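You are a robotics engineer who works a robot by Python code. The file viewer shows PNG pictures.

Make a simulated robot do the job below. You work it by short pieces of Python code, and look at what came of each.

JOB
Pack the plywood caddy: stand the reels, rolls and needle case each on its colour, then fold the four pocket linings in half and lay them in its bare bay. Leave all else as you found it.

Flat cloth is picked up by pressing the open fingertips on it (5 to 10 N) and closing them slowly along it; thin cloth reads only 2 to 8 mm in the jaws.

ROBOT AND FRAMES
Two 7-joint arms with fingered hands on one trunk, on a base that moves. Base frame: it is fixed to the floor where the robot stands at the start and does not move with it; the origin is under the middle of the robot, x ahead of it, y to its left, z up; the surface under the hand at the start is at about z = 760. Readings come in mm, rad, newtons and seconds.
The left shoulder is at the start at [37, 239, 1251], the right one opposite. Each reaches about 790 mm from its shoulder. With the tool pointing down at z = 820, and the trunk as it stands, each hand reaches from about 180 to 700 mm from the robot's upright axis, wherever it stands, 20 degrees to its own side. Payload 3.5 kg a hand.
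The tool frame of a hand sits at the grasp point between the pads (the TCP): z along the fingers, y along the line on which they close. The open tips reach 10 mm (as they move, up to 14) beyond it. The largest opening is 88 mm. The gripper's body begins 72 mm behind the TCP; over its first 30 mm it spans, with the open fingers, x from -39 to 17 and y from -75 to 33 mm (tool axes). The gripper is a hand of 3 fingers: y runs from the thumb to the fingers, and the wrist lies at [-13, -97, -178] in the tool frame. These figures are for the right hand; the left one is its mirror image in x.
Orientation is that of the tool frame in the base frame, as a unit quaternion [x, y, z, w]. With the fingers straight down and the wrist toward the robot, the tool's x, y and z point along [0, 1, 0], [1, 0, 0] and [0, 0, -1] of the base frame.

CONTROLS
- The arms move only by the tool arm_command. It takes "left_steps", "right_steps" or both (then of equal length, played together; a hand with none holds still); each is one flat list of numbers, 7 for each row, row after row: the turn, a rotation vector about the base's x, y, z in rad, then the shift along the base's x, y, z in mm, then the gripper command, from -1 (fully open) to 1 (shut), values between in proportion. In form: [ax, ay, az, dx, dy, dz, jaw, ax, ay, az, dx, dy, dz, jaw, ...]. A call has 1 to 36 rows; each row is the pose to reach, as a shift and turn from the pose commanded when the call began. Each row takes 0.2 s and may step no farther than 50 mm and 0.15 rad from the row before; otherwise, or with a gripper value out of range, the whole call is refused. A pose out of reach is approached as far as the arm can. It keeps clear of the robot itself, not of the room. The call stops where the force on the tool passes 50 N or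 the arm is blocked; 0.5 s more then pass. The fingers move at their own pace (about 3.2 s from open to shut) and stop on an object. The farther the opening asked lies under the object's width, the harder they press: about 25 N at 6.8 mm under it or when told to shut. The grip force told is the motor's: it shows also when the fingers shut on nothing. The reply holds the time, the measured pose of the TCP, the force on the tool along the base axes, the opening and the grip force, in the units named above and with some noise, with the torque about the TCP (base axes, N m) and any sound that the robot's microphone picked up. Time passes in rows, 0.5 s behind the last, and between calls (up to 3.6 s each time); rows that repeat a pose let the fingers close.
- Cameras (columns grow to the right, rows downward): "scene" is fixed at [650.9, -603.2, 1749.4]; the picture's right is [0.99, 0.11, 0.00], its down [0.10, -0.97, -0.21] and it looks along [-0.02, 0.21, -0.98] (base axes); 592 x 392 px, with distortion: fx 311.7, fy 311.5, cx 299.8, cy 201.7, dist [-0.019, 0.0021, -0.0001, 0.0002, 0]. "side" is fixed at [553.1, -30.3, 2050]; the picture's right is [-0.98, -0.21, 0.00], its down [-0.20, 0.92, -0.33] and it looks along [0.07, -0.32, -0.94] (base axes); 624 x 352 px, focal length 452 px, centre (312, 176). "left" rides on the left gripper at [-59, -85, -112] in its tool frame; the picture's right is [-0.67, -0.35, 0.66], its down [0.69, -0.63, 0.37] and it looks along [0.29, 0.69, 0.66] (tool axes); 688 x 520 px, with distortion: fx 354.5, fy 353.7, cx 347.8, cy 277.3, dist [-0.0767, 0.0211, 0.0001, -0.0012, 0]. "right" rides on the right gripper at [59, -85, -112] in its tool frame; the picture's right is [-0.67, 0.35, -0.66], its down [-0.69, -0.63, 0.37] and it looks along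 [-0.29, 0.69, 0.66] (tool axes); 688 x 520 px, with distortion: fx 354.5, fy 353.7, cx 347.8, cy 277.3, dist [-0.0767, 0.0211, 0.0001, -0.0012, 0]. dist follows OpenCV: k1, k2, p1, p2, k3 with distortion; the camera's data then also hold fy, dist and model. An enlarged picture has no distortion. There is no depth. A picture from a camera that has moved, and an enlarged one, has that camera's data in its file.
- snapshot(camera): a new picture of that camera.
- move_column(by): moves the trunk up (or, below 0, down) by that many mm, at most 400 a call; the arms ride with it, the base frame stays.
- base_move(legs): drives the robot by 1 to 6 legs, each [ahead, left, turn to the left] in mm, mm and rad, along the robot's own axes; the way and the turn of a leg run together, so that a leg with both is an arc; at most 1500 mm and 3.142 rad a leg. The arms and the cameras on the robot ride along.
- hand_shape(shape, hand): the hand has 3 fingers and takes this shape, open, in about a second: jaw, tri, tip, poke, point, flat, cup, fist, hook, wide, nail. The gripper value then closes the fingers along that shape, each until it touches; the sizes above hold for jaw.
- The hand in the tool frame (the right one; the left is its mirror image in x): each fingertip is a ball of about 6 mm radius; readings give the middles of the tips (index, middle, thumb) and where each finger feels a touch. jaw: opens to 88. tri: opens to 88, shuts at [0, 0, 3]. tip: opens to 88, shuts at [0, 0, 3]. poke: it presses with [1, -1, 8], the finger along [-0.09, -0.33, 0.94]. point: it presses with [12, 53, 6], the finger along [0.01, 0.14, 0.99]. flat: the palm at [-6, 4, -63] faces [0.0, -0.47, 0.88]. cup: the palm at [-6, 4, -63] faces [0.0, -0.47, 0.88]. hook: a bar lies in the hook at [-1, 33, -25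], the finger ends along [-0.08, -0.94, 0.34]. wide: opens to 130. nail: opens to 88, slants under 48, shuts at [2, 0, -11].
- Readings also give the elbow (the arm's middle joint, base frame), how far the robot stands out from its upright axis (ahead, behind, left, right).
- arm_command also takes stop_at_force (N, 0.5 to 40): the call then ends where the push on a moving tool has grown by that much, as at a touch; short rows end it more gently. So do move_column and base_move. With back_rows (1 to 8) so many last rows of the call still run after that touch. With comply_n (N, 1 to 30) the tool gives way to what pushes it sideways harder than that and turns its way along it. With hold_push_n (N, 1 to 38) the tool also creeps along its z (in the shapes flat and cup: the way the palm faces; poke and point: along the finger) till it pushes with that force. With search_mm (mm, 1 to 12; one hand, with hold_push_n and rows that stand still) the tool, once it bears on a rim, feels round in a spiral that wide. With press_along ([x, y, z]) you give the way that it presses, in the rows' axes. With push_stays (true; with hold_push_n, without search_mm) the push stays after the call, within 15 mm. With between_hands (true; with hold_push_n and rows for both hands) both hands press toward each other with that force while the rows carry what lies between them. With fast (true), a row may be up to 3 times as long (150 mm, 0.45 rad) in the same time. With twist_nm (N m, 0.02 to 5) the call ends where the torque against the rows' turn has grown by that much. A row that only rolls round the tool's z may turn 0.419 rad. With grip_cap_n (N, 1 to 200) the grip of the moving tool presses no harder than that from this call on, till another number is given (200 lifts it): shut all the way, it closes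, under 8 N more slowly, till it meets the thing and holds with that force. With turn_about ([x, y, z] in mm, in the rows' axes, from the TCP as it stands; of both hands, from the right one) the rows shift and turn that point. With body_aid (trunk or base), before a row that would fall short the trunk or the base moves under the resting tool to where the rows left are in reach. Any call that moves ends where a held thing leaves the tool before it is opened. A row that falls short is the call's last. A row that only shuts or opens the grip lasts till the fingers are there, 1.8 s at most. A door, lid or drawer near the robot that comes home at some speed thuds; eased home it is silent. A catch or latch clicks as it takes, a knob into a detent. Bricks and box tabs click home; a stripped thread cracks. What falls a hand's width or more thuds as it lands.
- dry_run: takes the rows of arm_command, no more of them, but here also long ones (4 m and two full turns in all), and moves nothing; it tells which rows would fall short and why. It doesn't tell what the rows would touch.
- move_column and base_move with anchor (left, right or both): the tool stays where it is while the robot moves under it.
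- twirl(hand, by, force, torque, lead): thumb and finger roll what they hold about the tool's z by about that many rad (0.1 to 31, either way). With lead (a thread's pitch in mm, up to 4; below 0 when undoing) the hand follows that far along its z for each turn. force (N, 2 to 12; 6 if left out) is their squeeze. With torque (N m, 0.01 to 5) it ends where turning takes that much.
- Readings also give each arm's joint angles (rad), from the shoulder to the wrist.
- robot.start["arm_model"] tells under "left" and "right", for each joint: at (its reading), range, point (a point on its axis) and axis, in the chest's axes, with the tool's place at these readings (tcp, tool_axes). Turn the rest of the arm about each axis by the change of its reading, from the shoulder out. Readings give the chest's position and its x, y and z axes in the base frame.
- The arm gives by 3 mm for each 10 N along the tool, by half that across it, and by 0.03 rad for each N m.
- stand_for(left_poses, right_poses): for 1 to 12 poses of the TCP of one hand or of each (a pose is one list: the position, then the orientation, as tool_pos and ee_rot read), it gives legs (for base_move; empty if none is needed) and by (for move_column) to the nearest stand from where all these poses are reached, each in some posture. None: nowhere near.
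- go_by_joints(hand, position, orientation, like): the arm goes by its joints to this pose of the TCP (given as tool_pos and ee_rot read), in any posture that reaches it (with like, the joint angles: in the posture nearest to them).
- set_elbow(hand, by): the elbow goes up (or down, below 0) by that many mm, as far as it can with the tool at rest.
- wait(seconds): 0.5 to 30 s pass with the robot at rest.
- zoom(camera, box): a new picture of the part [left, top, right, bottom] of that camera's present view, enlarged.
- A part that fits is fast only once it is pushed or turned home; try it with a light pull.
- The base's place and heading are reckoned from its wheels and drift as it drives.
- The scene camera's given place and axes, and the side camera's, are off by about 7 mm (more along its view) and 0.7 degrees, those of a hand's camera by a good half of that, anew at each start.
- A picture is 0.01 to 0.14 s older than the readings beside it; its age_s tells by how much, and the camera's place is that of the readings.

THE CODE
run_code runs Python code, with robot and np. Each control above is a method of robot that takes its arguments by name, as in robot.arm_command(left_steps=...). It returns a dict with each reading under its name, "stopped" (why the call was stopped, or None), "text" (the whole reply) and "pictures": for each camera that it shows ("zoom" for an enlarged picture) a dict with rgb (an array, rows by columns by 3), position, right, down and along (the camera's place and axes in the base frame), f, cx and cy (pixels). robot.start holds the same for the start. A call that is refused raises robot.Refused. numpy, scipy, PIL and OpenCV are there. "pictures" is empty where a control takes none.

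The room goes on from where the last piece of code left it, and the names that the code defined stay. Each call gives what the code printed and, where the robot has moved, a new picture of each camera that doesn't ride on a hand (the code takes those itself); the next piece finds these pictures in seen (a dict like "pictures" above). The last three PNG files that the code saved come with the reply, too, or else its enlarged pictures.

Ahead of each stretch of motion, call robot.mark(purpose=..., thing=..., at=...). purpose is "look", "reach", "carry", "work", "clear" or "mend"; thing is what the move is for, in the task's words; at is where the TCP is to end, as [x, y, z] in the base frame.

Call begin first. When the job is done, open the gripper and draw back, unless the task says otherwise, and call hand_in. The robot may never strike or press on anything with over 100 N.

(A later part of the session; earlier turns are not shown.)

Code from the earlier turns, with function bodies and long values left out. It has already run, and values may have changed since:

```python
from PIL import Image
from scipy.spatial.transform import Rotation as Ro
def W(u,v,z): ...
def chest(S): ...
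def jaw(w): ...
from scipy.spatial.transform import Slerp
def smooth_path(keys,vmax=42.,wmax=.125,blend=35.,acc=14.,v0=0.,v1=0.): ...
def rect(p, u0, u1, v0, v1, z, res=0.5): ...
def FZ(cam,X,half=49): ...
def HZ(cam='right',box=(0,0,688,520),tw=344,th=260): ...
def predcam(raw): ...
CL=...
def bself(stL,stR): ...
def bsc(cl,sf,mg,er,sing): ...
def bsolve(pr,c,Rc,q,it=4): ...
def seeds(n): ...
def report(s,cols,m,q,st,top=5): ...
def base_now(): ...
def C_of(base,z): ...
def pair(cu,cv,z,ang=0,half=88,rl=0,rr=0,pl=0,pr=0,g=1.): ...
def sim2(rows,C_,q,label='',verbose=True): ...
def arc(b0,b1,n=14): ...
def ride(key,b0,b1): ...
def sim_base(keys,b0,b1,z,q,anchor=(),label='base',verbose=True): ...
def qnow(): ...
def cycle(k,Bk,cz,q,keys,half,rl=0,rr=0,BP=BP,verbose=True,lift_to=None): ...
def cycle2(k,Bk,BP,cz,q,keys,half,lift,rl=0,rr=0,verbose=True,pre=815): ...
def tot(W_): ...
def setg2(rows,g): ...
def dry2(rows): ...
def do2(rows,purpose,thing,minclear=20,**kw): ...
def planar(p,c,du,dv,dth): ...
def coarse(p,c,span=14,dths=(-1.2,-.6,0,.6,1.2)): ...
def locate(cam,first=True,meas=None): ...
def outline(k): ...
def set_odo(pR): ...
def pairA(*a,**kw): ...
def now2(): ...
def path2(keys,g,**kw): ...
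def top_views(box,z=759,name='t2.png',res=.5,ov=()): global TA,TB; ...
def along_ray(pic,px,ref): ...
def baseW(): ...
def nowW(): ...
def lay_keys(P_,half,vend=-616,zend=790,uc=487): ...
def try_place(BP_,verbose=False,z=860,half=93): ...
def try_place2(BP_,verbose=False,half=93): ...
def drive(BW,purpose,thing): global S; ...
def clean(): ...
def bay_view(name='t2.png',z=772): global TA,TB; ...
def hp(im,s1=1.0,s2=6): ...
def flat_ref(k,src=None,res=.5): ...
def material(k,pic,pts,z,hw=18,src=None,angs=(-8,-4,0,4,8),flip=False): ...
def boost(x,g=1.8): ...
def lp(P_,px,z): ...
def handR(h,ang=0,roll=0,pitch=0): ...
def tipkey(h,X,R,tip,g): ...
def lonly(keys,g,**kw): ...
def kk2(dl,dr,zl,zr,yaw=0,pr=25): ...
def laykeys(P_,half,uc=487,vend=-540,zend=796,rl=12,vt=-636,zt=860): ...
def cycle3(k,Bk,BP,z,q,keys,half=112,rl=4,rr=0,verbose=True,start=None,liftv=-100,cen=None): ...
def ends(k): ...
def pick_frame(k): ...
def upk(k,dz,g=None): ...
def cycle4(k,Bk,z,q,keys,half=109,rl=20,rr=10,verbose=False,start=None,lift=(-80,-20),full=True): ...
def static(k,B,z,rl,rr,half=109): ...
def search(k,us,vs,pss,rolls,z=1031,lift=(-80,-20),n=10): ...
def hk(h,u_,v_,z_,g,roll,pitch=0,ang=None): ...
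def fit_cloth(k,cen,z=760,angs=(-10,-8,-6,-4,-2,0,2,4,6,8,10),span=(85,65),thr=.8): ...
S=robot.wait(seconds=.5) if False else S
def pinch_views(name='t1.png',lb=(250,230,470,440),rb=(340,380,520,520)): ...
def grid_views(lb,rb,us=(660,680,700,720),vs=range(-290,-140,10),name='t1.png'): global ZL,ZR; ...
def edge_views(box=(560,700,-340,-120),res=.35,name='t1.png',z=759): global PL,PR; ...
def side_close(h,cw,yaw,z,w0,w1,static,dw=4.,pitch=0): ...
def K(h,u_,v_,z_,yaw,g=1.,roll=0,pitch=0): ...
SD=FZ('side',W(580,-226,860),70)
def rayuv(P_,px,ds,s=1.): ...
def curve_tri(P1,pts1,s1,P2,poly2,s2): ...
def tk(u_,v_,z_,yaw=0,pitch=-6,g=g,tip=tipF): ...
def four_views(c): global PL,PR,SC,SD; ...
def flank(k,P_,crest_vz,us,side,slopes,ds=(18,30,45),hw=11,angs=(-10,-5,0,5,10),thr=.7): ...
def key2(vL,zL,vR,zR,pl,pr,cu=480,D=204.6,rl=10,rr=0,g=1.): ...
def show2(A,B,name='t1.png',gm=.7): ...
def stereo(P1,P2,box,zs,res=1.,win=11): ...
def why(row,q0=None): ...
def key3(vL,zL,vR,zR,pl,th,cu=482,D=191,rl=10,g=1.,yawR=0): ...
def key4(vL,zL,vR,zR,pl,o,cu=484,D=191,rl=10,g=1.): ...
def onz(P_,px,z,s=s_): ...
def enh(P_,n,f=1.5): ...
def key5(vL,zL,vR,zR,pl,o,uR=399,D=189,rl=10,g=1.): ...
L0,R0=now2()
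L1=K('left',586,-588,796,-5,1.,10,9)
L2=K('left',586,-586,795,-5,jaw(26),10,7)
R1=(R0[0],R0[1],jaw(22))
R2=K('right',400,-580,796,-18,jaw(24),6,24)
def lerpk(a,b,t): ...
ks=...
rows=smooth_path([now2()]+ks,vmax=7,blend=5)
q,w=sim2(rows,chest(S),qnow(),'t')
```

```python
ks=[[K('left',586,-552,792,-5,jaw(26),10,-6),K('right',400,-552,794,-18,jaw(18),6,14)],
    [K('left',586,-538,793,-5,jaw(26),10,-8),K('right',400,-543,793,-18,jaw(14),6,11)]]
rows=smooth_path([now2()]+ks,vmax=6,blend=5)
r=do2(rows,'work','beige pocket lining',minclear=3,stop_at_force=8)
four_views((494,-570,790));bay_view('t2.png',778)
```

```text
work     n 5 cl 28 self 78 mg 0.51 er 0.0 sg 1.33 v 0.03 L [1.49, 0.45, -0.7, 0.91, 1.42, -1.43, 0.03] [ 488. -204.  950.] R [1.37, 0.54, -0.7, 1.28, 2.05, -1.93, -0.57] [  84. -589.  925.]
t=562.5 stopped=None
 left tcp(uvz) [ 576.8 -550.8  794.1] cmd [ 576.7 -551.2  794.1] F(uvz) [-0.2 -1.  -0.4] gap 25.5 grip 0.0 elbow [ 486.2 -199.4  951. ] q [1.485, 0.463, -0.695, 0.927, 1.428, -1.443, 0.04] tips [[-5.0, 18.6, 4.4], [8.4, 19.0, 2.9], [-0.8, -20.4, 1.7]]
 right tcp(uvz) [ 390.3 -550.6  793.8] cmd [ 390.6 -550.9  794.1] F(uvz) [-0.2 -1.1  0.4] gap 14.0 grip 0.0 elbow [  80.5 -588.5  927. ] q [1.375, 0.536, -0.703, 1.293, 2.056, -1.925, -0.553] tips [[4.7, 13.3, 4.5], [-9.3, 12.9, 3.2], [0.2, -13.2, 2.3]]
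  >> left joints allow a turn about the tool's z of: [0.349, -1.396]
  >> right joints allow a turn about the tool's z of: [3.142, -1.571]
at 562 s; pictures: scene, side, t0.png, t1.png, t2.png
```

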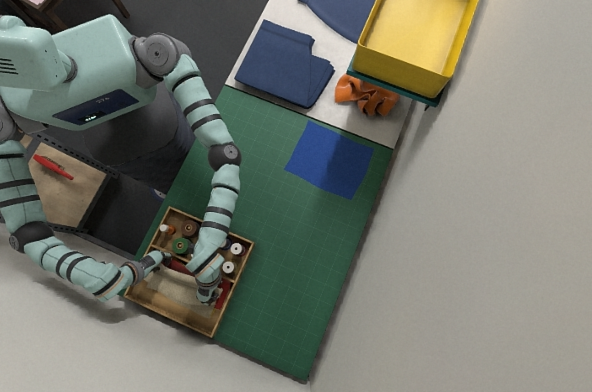

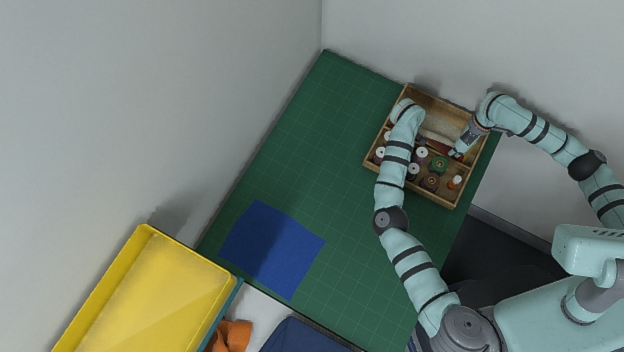

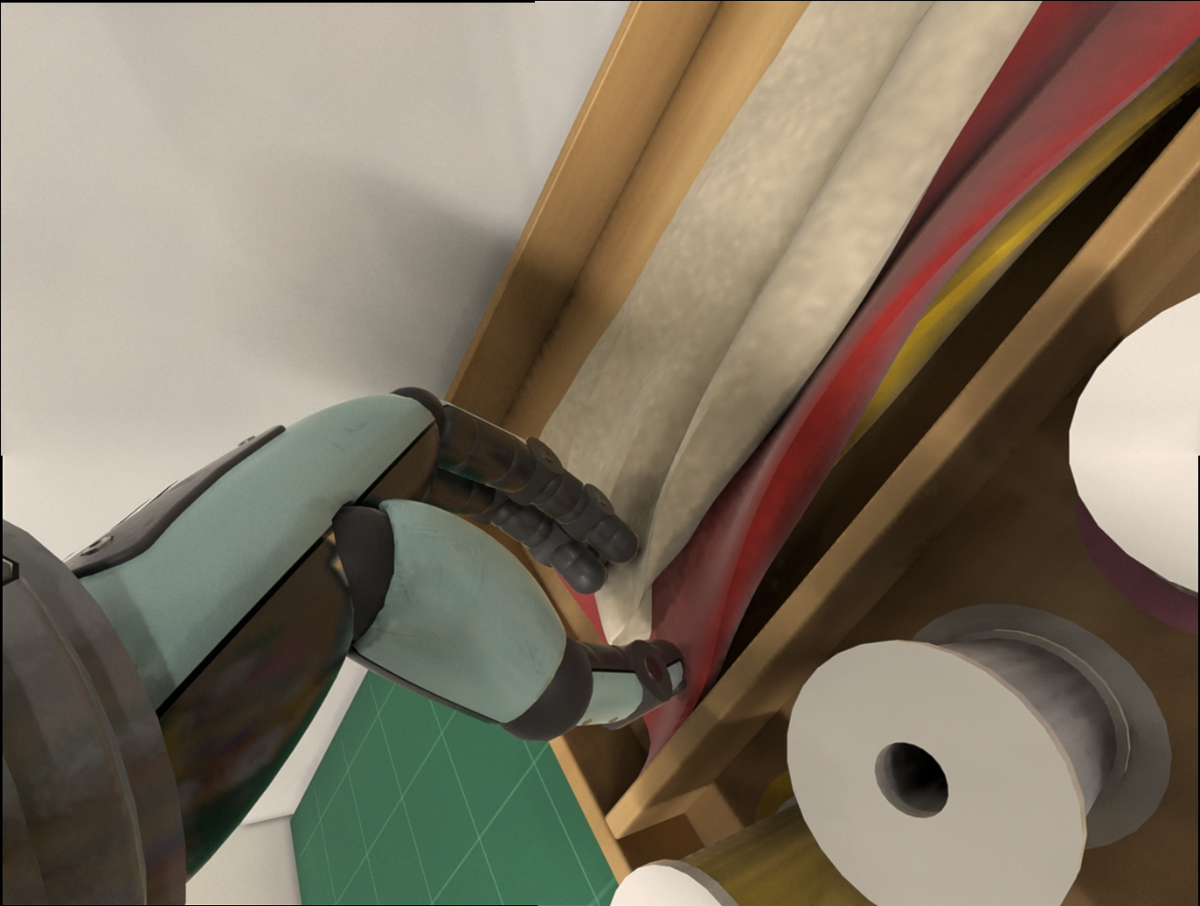

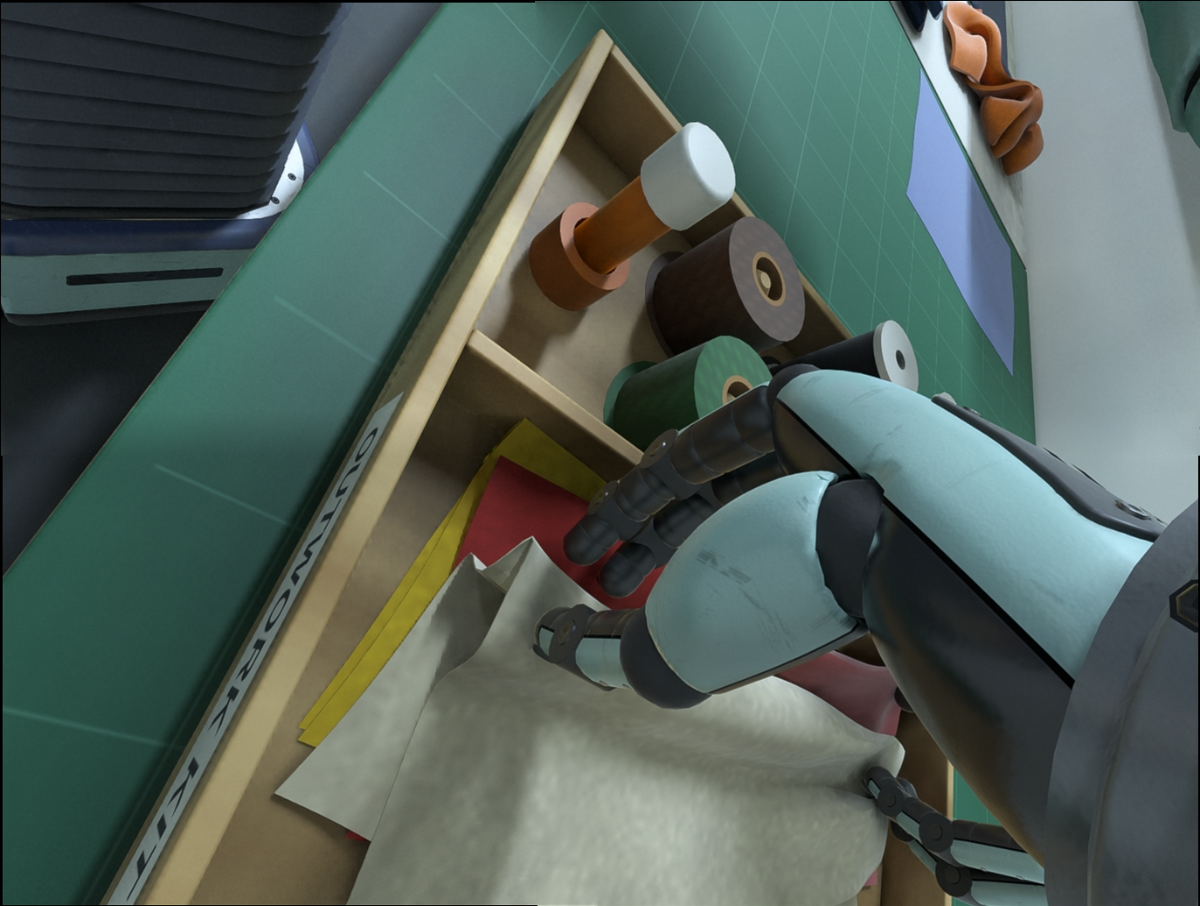

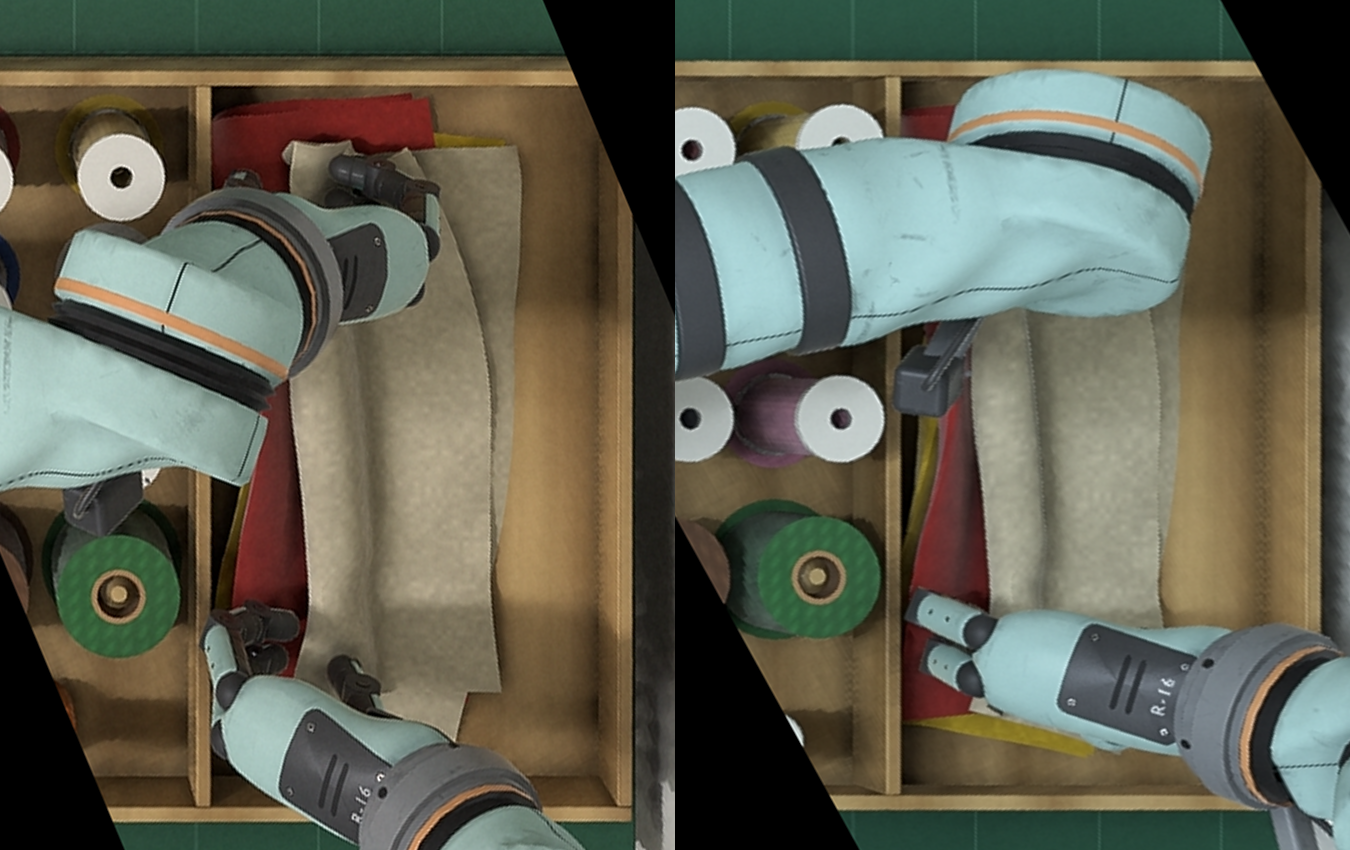

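```python
SC=FZ('scene',W(570,-580,780),32);enh(SC,'t0.png',1.9)
ZR=predcam(robot.zoom(camera='right',box=[400,400,580,520])['pictures']['zoom']);enh(ZR,'t1.png')
ZL=predcam(robot.zoom(camera='left',box=[280,160,500,400])['pictures']['zoom']);enh(ZL,'t2.png')
```

```text
at 562 s; pictures: t0.png, t1.png, t2.png
```

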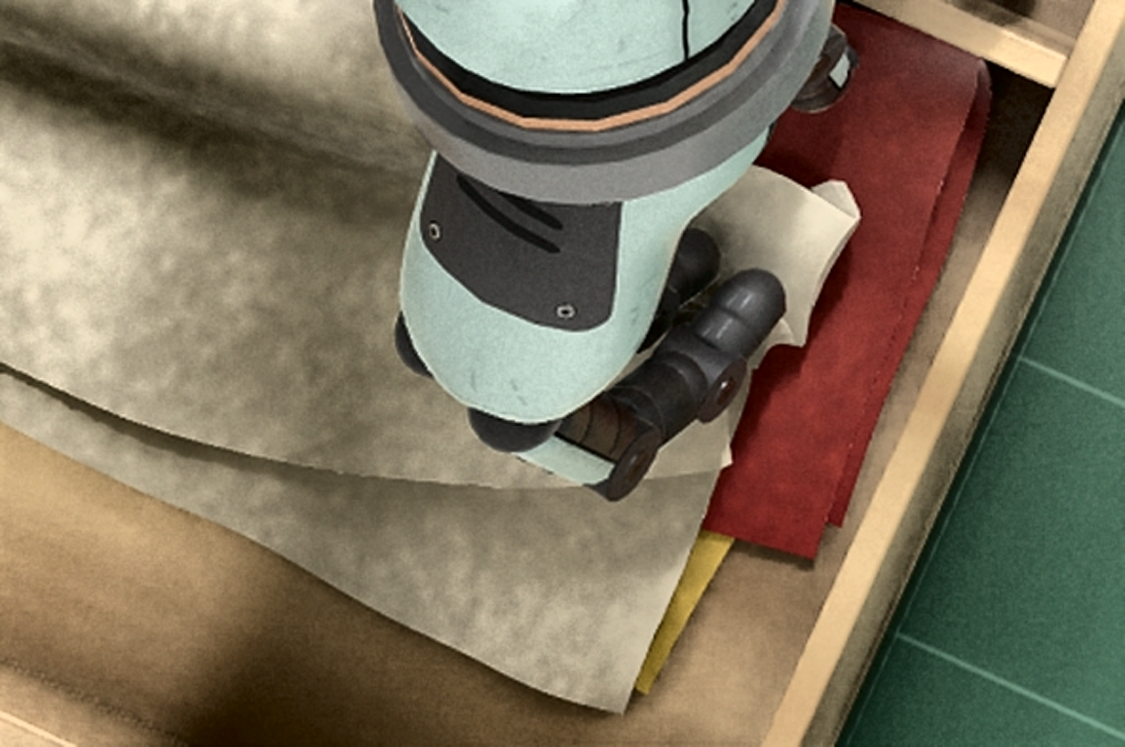

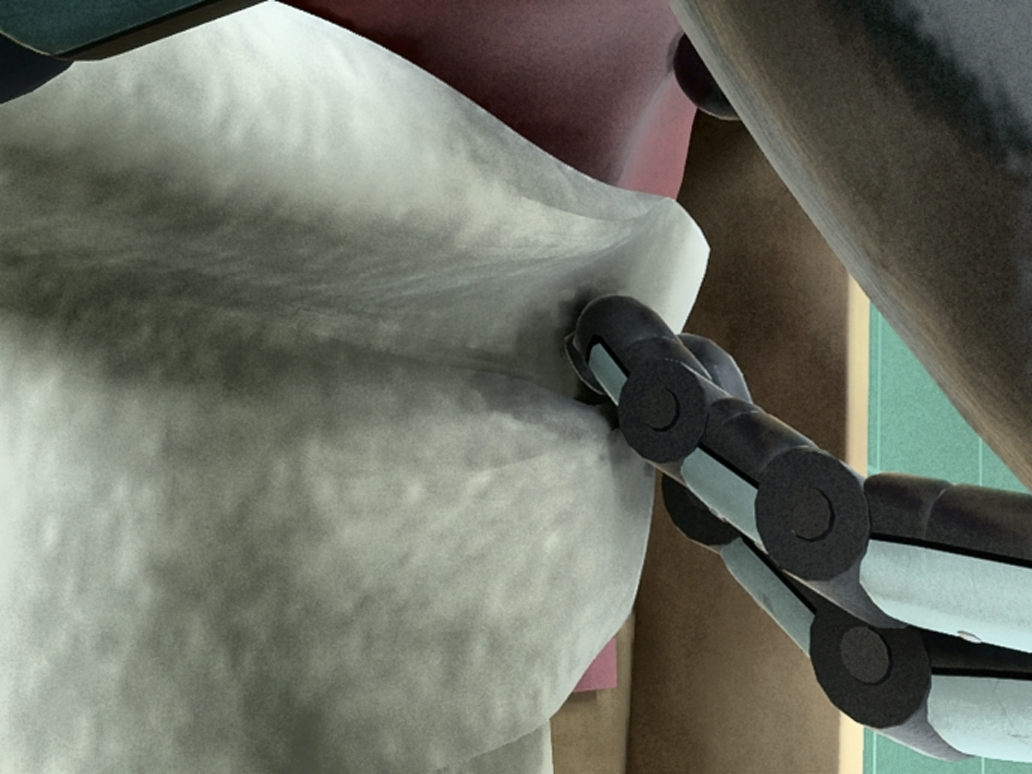

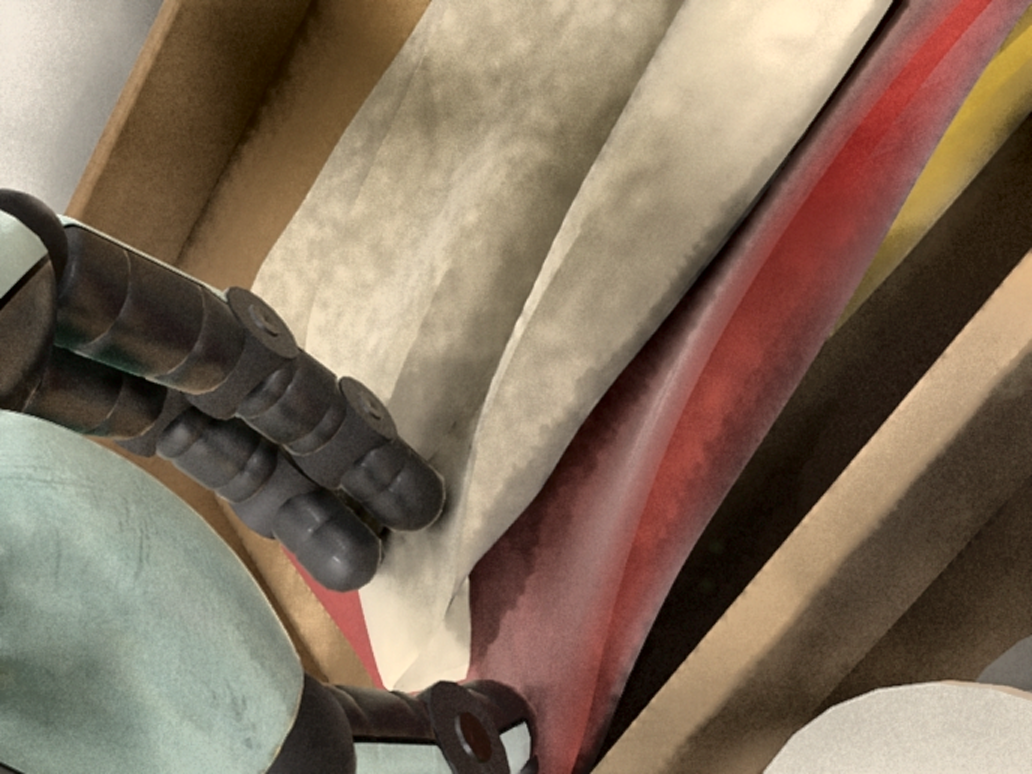

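```python
ims=[]
for k in CL:
    print(k,np.round(CL[k],0).tolist() if not isinstance(CL[k],dict) else CL[k])
    ref,xs,ys=flat_ref(k);ims.append(ref);print(ref.shape,xs[[0,-1]],ys[[0,-1]])
Image.fromarray(np.hstack(ims)).save('t0.png')
top_views((590,900,-160,130),759,'t1.png',.45)
```

```text
yellow [[340.0, -132.0], [327.0, -331.0], [575.0, -346.0], [587.0, -148.0]]
(540, 440, 3) [ 135.  -134.5] [ 110.  -109.5]
red [[335.0, 86.0], [333.0, -112.0], [580.0, -116.0], [582.0, 83.0]]
(540, 440, 3) [ 135.  -134.5] [ 110.  -109.5]
blue [[627.0, 89.0], [619.0, -109.0], [866.0, -120.0], [874.0, 78.0]]
(540, 440, 3) [ 135.  -134.5] [ 110.  -109.5]
beige [[621.0, -142.0], [623.0, -340.0], [871.0, -338.0], [869.0, -140.0]]
(540, 440, 3) [ 135.  -134.5] [ 110.  -109.5]
at 562 s; pictures: t0.png, t1.png
```

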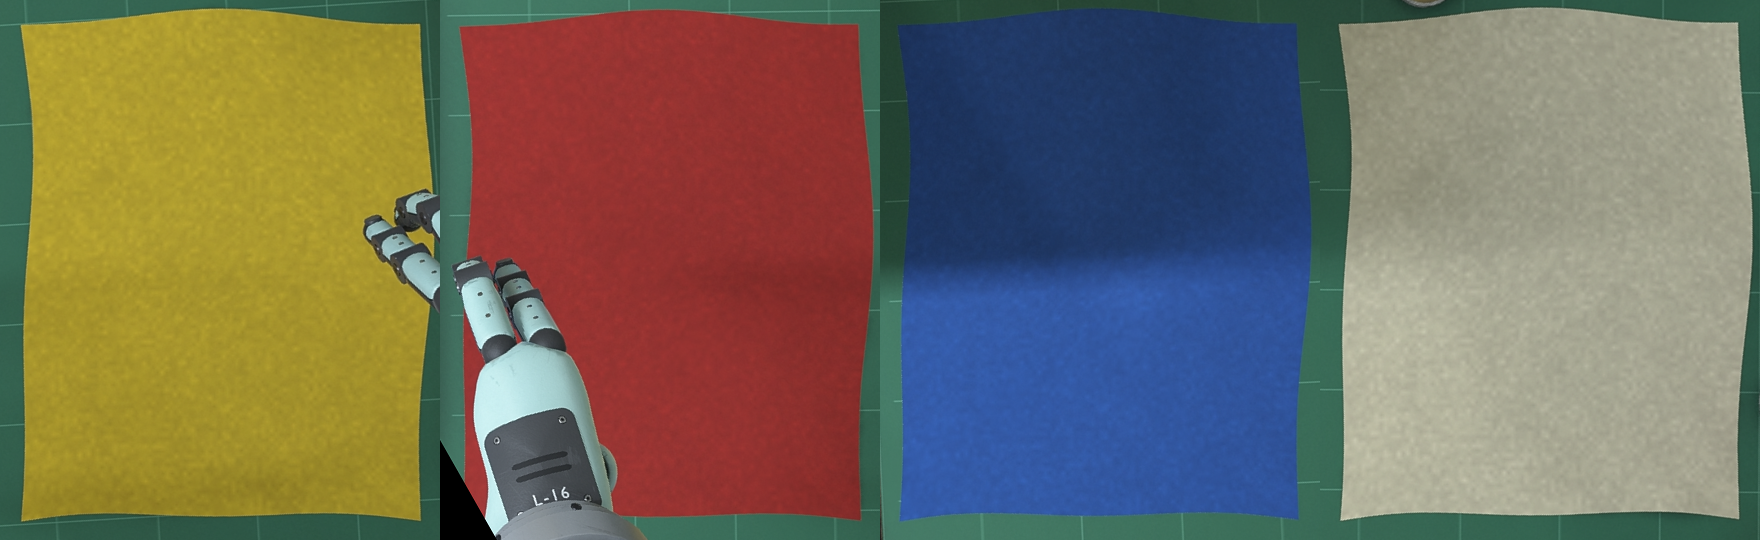

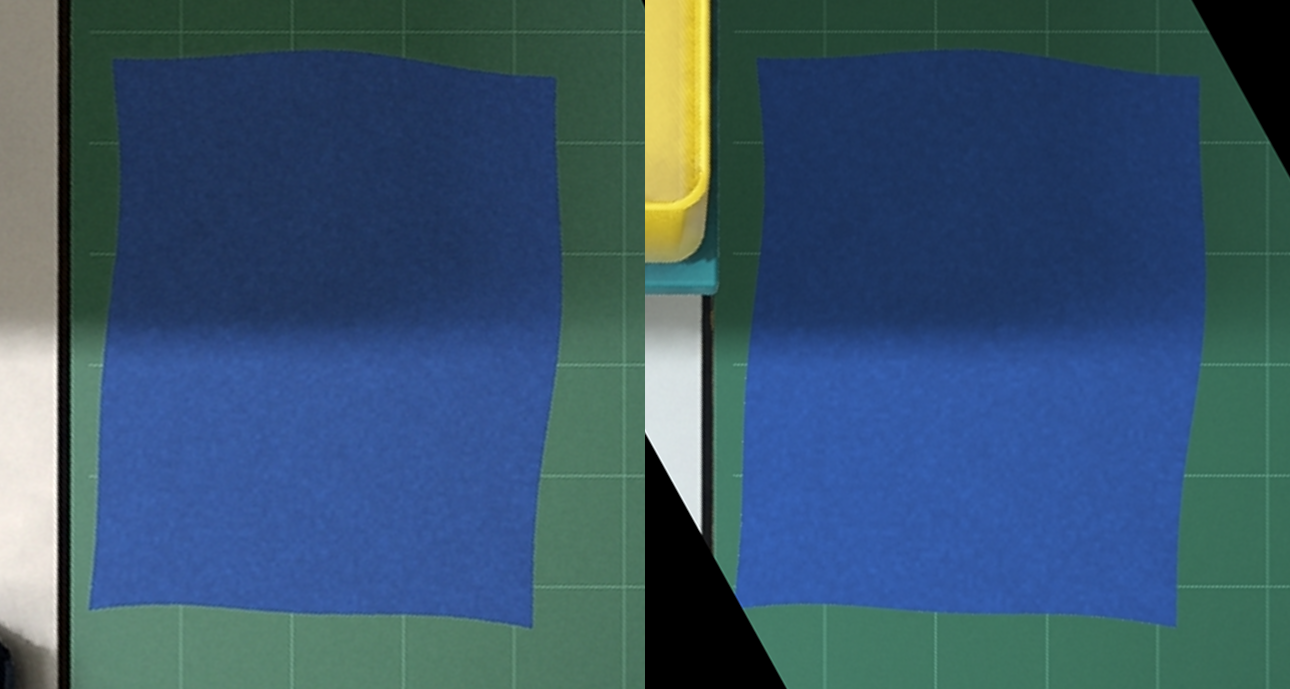

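```python
SC=FZ('scene',W(490,-580,780),50)
pts=[(u_,v_) for u_ in(400,420,450,480,510,530) for v_ in(-585,-600)]
for o in material('beige',SC,pts,779,hw=14,angs=(-20,-15,-10,-5,0,5,10,15,20)): print(o)
PR=predcam(HZ('right'))
pts=[(u_,v_) for u_ in(400,420,450,480,510,540,560) for v_ in(-580,-595)]
for o in material('beige',PR,pts,779,hw=14,angs=(-20,-15,-10,-5,0,5,10,15,20)): print('R',o)
a=rect(SC,340,630,-660,-500,779,.35)[0];b_=rect(PR,340,630,-660,-500,779,.35)[0];c_=rect(predcam(HZ('left')),340,630,-660,-500,779,.35)[0]
Image.fromarray(np.hstack([a,b_,c_])).save('t0.png')
```

```text
(400, -585, 0.58, -103.5, -65.5, 0.0)
(400, -600, 0.55, -104.5, -80.5, -5.0)
(420, -585, 0.6, -120.0, 73.0, 5.0)
(420, -600, 0.7, -120.0, 74.5, 5.0)
(450, -585, 0.8, -52.0, -68.0, -5.0)
(450, -600, 0.9, -53.5, -83.5, -5.0)
(480, -585, 0.79, -21.0, -71.5, -10.0)
(480, -600, 0.9, -23.0, -86.5, -5.0)
(510, -585, 0.8, 10.0, -76.0, -10.0)
(510, -600, 0.9, 7.5, -91.0, -10.0)
(530, -585, 0.42, 89.5, 60.0, -10.0)
(530, -600, 0.73, 28.5, -94.5, -5.0)
R (400, -580, 0.61, 117.0, 8.5, 10.0)
R (400, -595, 0.55, 117.0, 3.0, -10.0)
R (420, -580, 0.57, -71.5, -60.0, -5.0)
R (420, -595, 0.66, -111.5, -4.0, -5.0)
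R (450, -580, 0.62, -93.5, 94.5, 0.0)
R (450, -595, 0.72, -39.0, -78.5, -5.0)
R (480, -580, 0.64, -109.5, 95.5, 0.0)
R (480, -595, 0.73, 58.5, -93.5, 15.0)
R (510, -580, 0.51, -38.0, -15.5, 20.0)
R (510, -595, 0.94, 19.0, -97.5, -5.0)
R (540, -580, 0.48, -41.0, 86.0, 20.0)
R (540, -595, 0.98, 21.0, -98.0, -5.0)
R (560, -580, 0.45, 30.5, -49.5, 20.0)
R (560, -595, 0.99, 16.5, -98.5, -5.0)
at 562 s; pictures: t0.png
```

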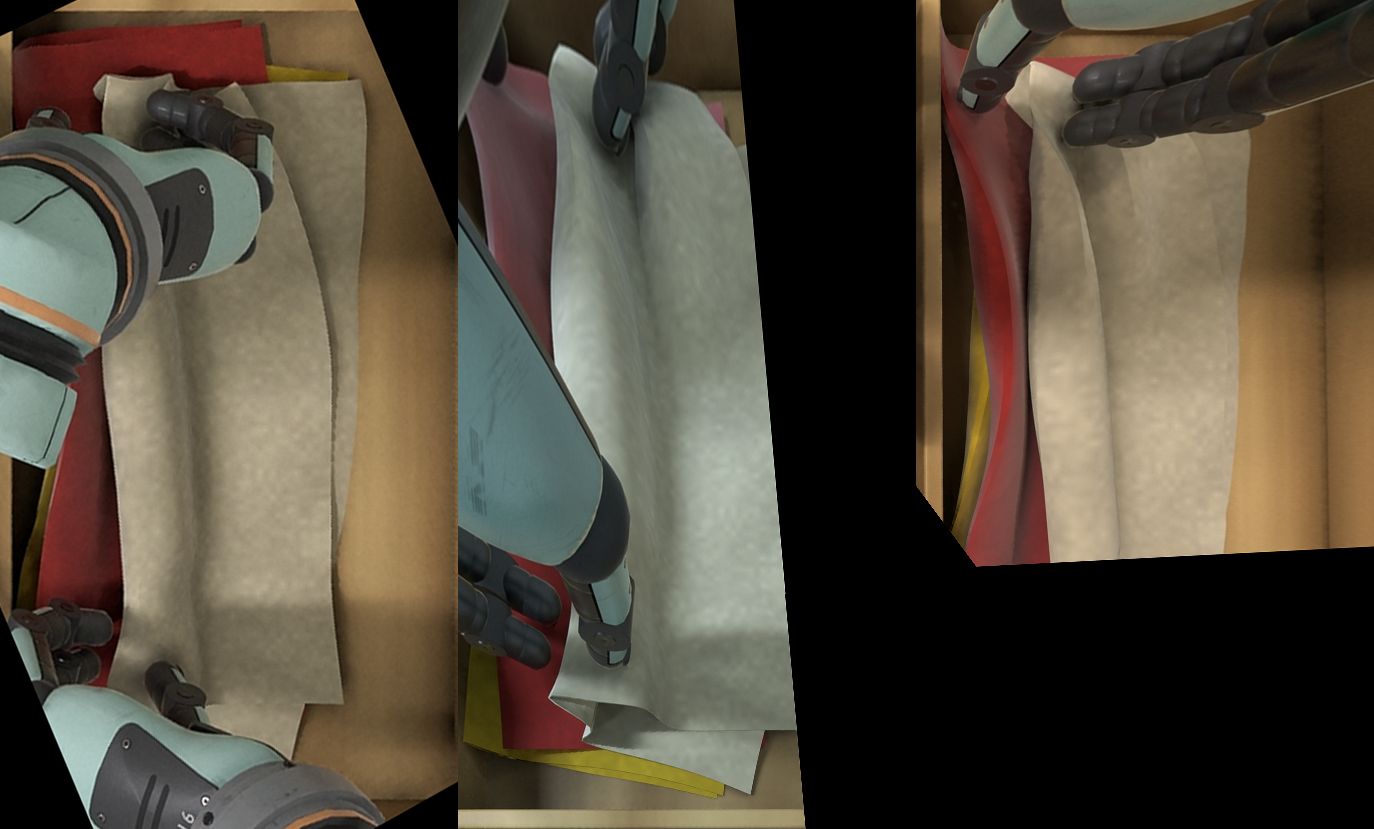

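```python
R0=now2()[1]
rows=[[K('left',586-.087*(w-26)/2,-538-(w-26)/2,793+(w-26)*.04,-5,jaw(w),10,-8),R0] for w in np.arange(30,51,4.)]
r=do2(rows,'mend','beige pocket lining',minclear=3,stop_at_force=8)
SC=FZ('scene',W(490,-580,780),50);PR=predcam(HZ('right'));PL=predcam(HZ('left'))
def trip(name='t0.png',z=779):
    global SC,PR,PL,SD
    SC=FZ('scene',W(490,-580,780),54);PR=predcam(HZ('right'));PL=predcam(HZ('left'));SD=FZ('side',W(490,-580,780),62)
    Image.fromarray(np.hstack([rect(P_,335,640,-670,-495,z,.36)[0] for P_ in(SC,SD,PR,PL)])).save(name)
trip()
Z2=FZ('scene',W(570,-580,780),32);enh(Z2,'t1.png',1.9)
```

```text
mend     n 6 cl 28 self 76 mg 0.51 er 0.0 sg 1.33 v 0.04 L [1.53, 0.41, -0.7, 0.81, 1.42, -1.41, -0.01] [ 479. -218.  958.] R [1.37, 0.54, -0.7, 1.28, 2.06, -1.92, -0.57] [  84. -589.  925.]
t=564.1 stopped=None
 left tcp(uvz) [ 575.1 -563.1  795.1] cmd [ 575.3 -563.2  795. ] F(uvz) [-0.5 -0.4  1. ] gap 48.6 grip 0.0 elbow [ 476.9 -213.7  959. ] q [1.524, 0.419, -0.695, 0.836, 1.419, -1.421, 0.002] tips [[-4.6, 31.4, 4.5], [8.8, 29.7, 2.7], [0.4, -31.8, 1.6]]
 right tcp(uvz) [ 390.3 -550.5  793.9] cmd [ 390.6 -550.9  794.1] F(uvz) [ 0.1 -0.9  0.3] gap 14.0 grip 0.1 elbow [  80.5 -588.5  928. ] q [1.377, 0.536, -0.703, 1.293, 2.056, -1.925, -0.553] tips [[4.7, 13.3, 4.5], [-9.3, 12.9, 3.2], [0.1, -14.0, 2.2]]
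  >> left joints allow a turn about the tool's z of: [0.175, -1.396]
  >> right joints allow a turn about the tool's z of: [3.142, -1.571]
at 564 s; pictures: scene, side, t0.png, t1.png
```

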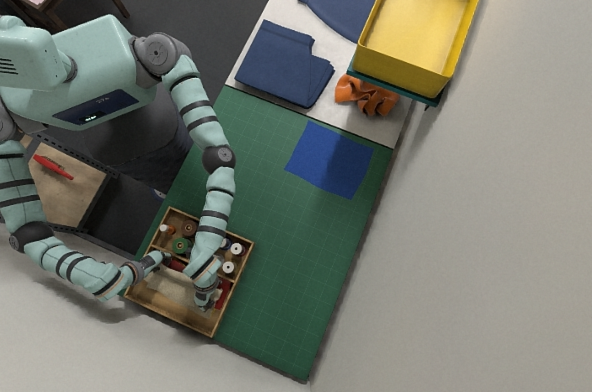

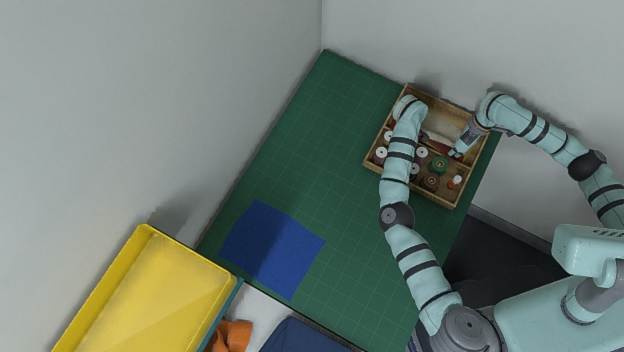

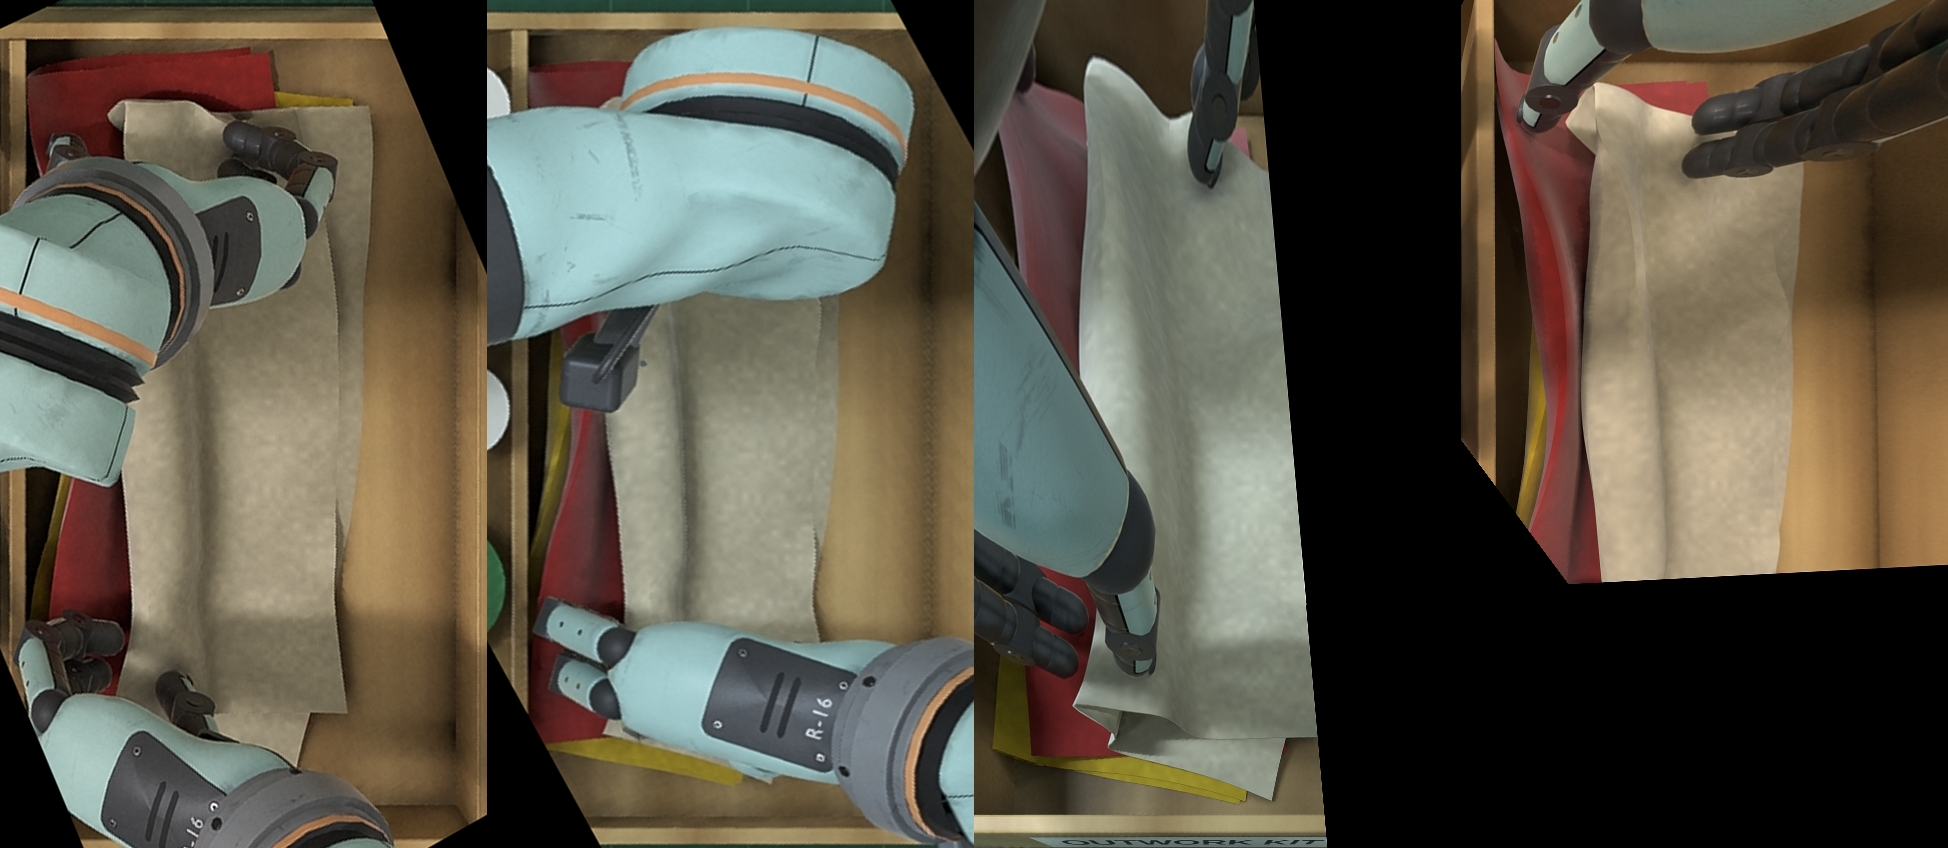

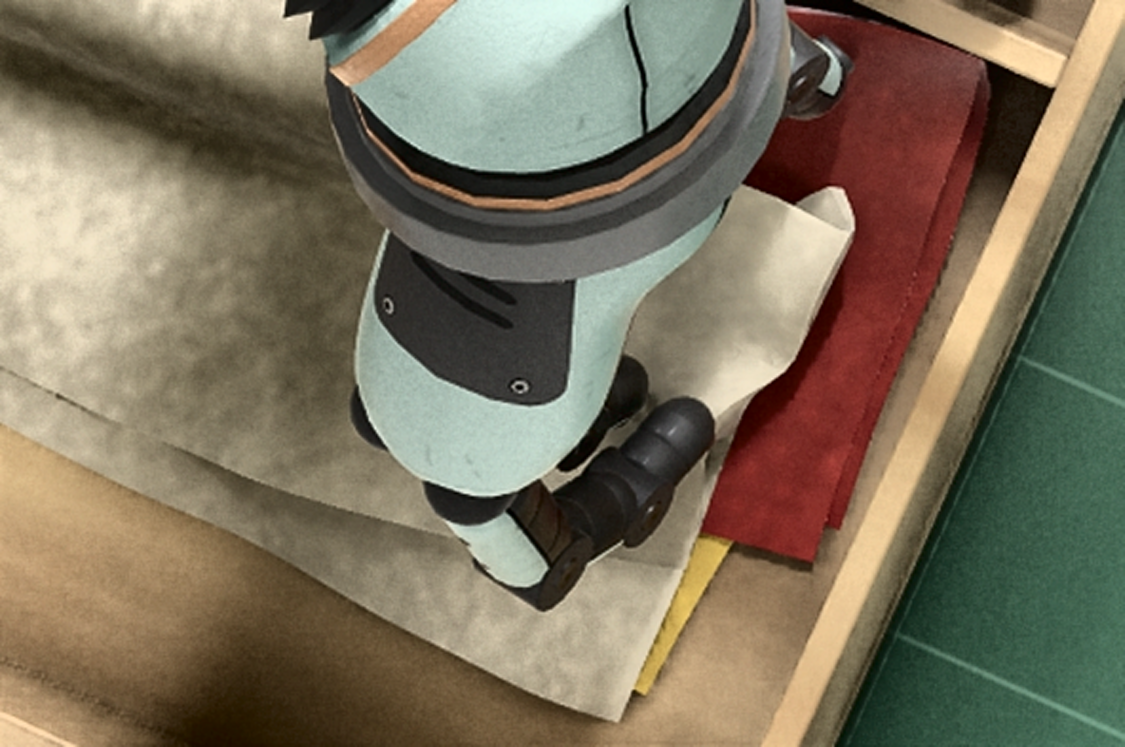

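```python
rows=[[K('left',586-.087*(w-26)/2,-538-(w-26)/2,794+(w-50)*.0,-5,jaw(w),10,-8),R0] for w in np.arange(54,79,4.)]
r=do2(rows,'mend','beige pocket lining',minclear=3,stop_at_force=8)
trip()
Z2=FZ('scene',W(570,-580,780),32);enh(Z2,'t1.png',1.9)
```

```text
mend     n 7 cl 28 self 69 mg 0.38 er 0.0 sg 1.33 v 0.04 L [1.58, 0.35, -0.7, 0.68, 1.41, -1.37, -0.07] [ 465. -235.  968.] R [1.37, 0.54, -0.7, 1.28, 2.06, -1.92, -0.57] [  84. -589.  925.]
t=566.0 stopped=None
 left tcp(uvz) [ 574.  -578.   795.1] cmd [ 573.7 -577.2  795.1] F(uvz) [0.6 1.  0.5] gap 78.0 grip 0.0 elbow [ 462.4 -231.5  970. ] q [1.578, 0.358, -0.693, 0.695, 1.41, -1.375, -0.066] tips [[-5.1, 43.8, 5.5], [8.2, 44.8, 4.8], [-1.1, -45.9, 2.7]]
 right tcp(uvz) [ 390.3 -550.6  793.9] cmd [ 390.6 -550.9  794.1] F(uvz) [ 0.1 -0.7  0.3] gap 14.0 grip 0.1 elbow [  80.5 -588.5  928. ] q [1.377, 0.536, -0.703, 1.293, 2.056, -1.925, -0.553] tips [[4.7, 13.3, 4.5], [-9.3, 12.9, 3.2], [0.1, -14.0, 2.2]]
  >> left joints allow a turn about the tool's z of: [0.175, -1.396]
  >> right joints allow a turn about the tool's z of: [3.142, -1.396]
at 566 s; pictures: scene, side, t0.png, t1.png
```

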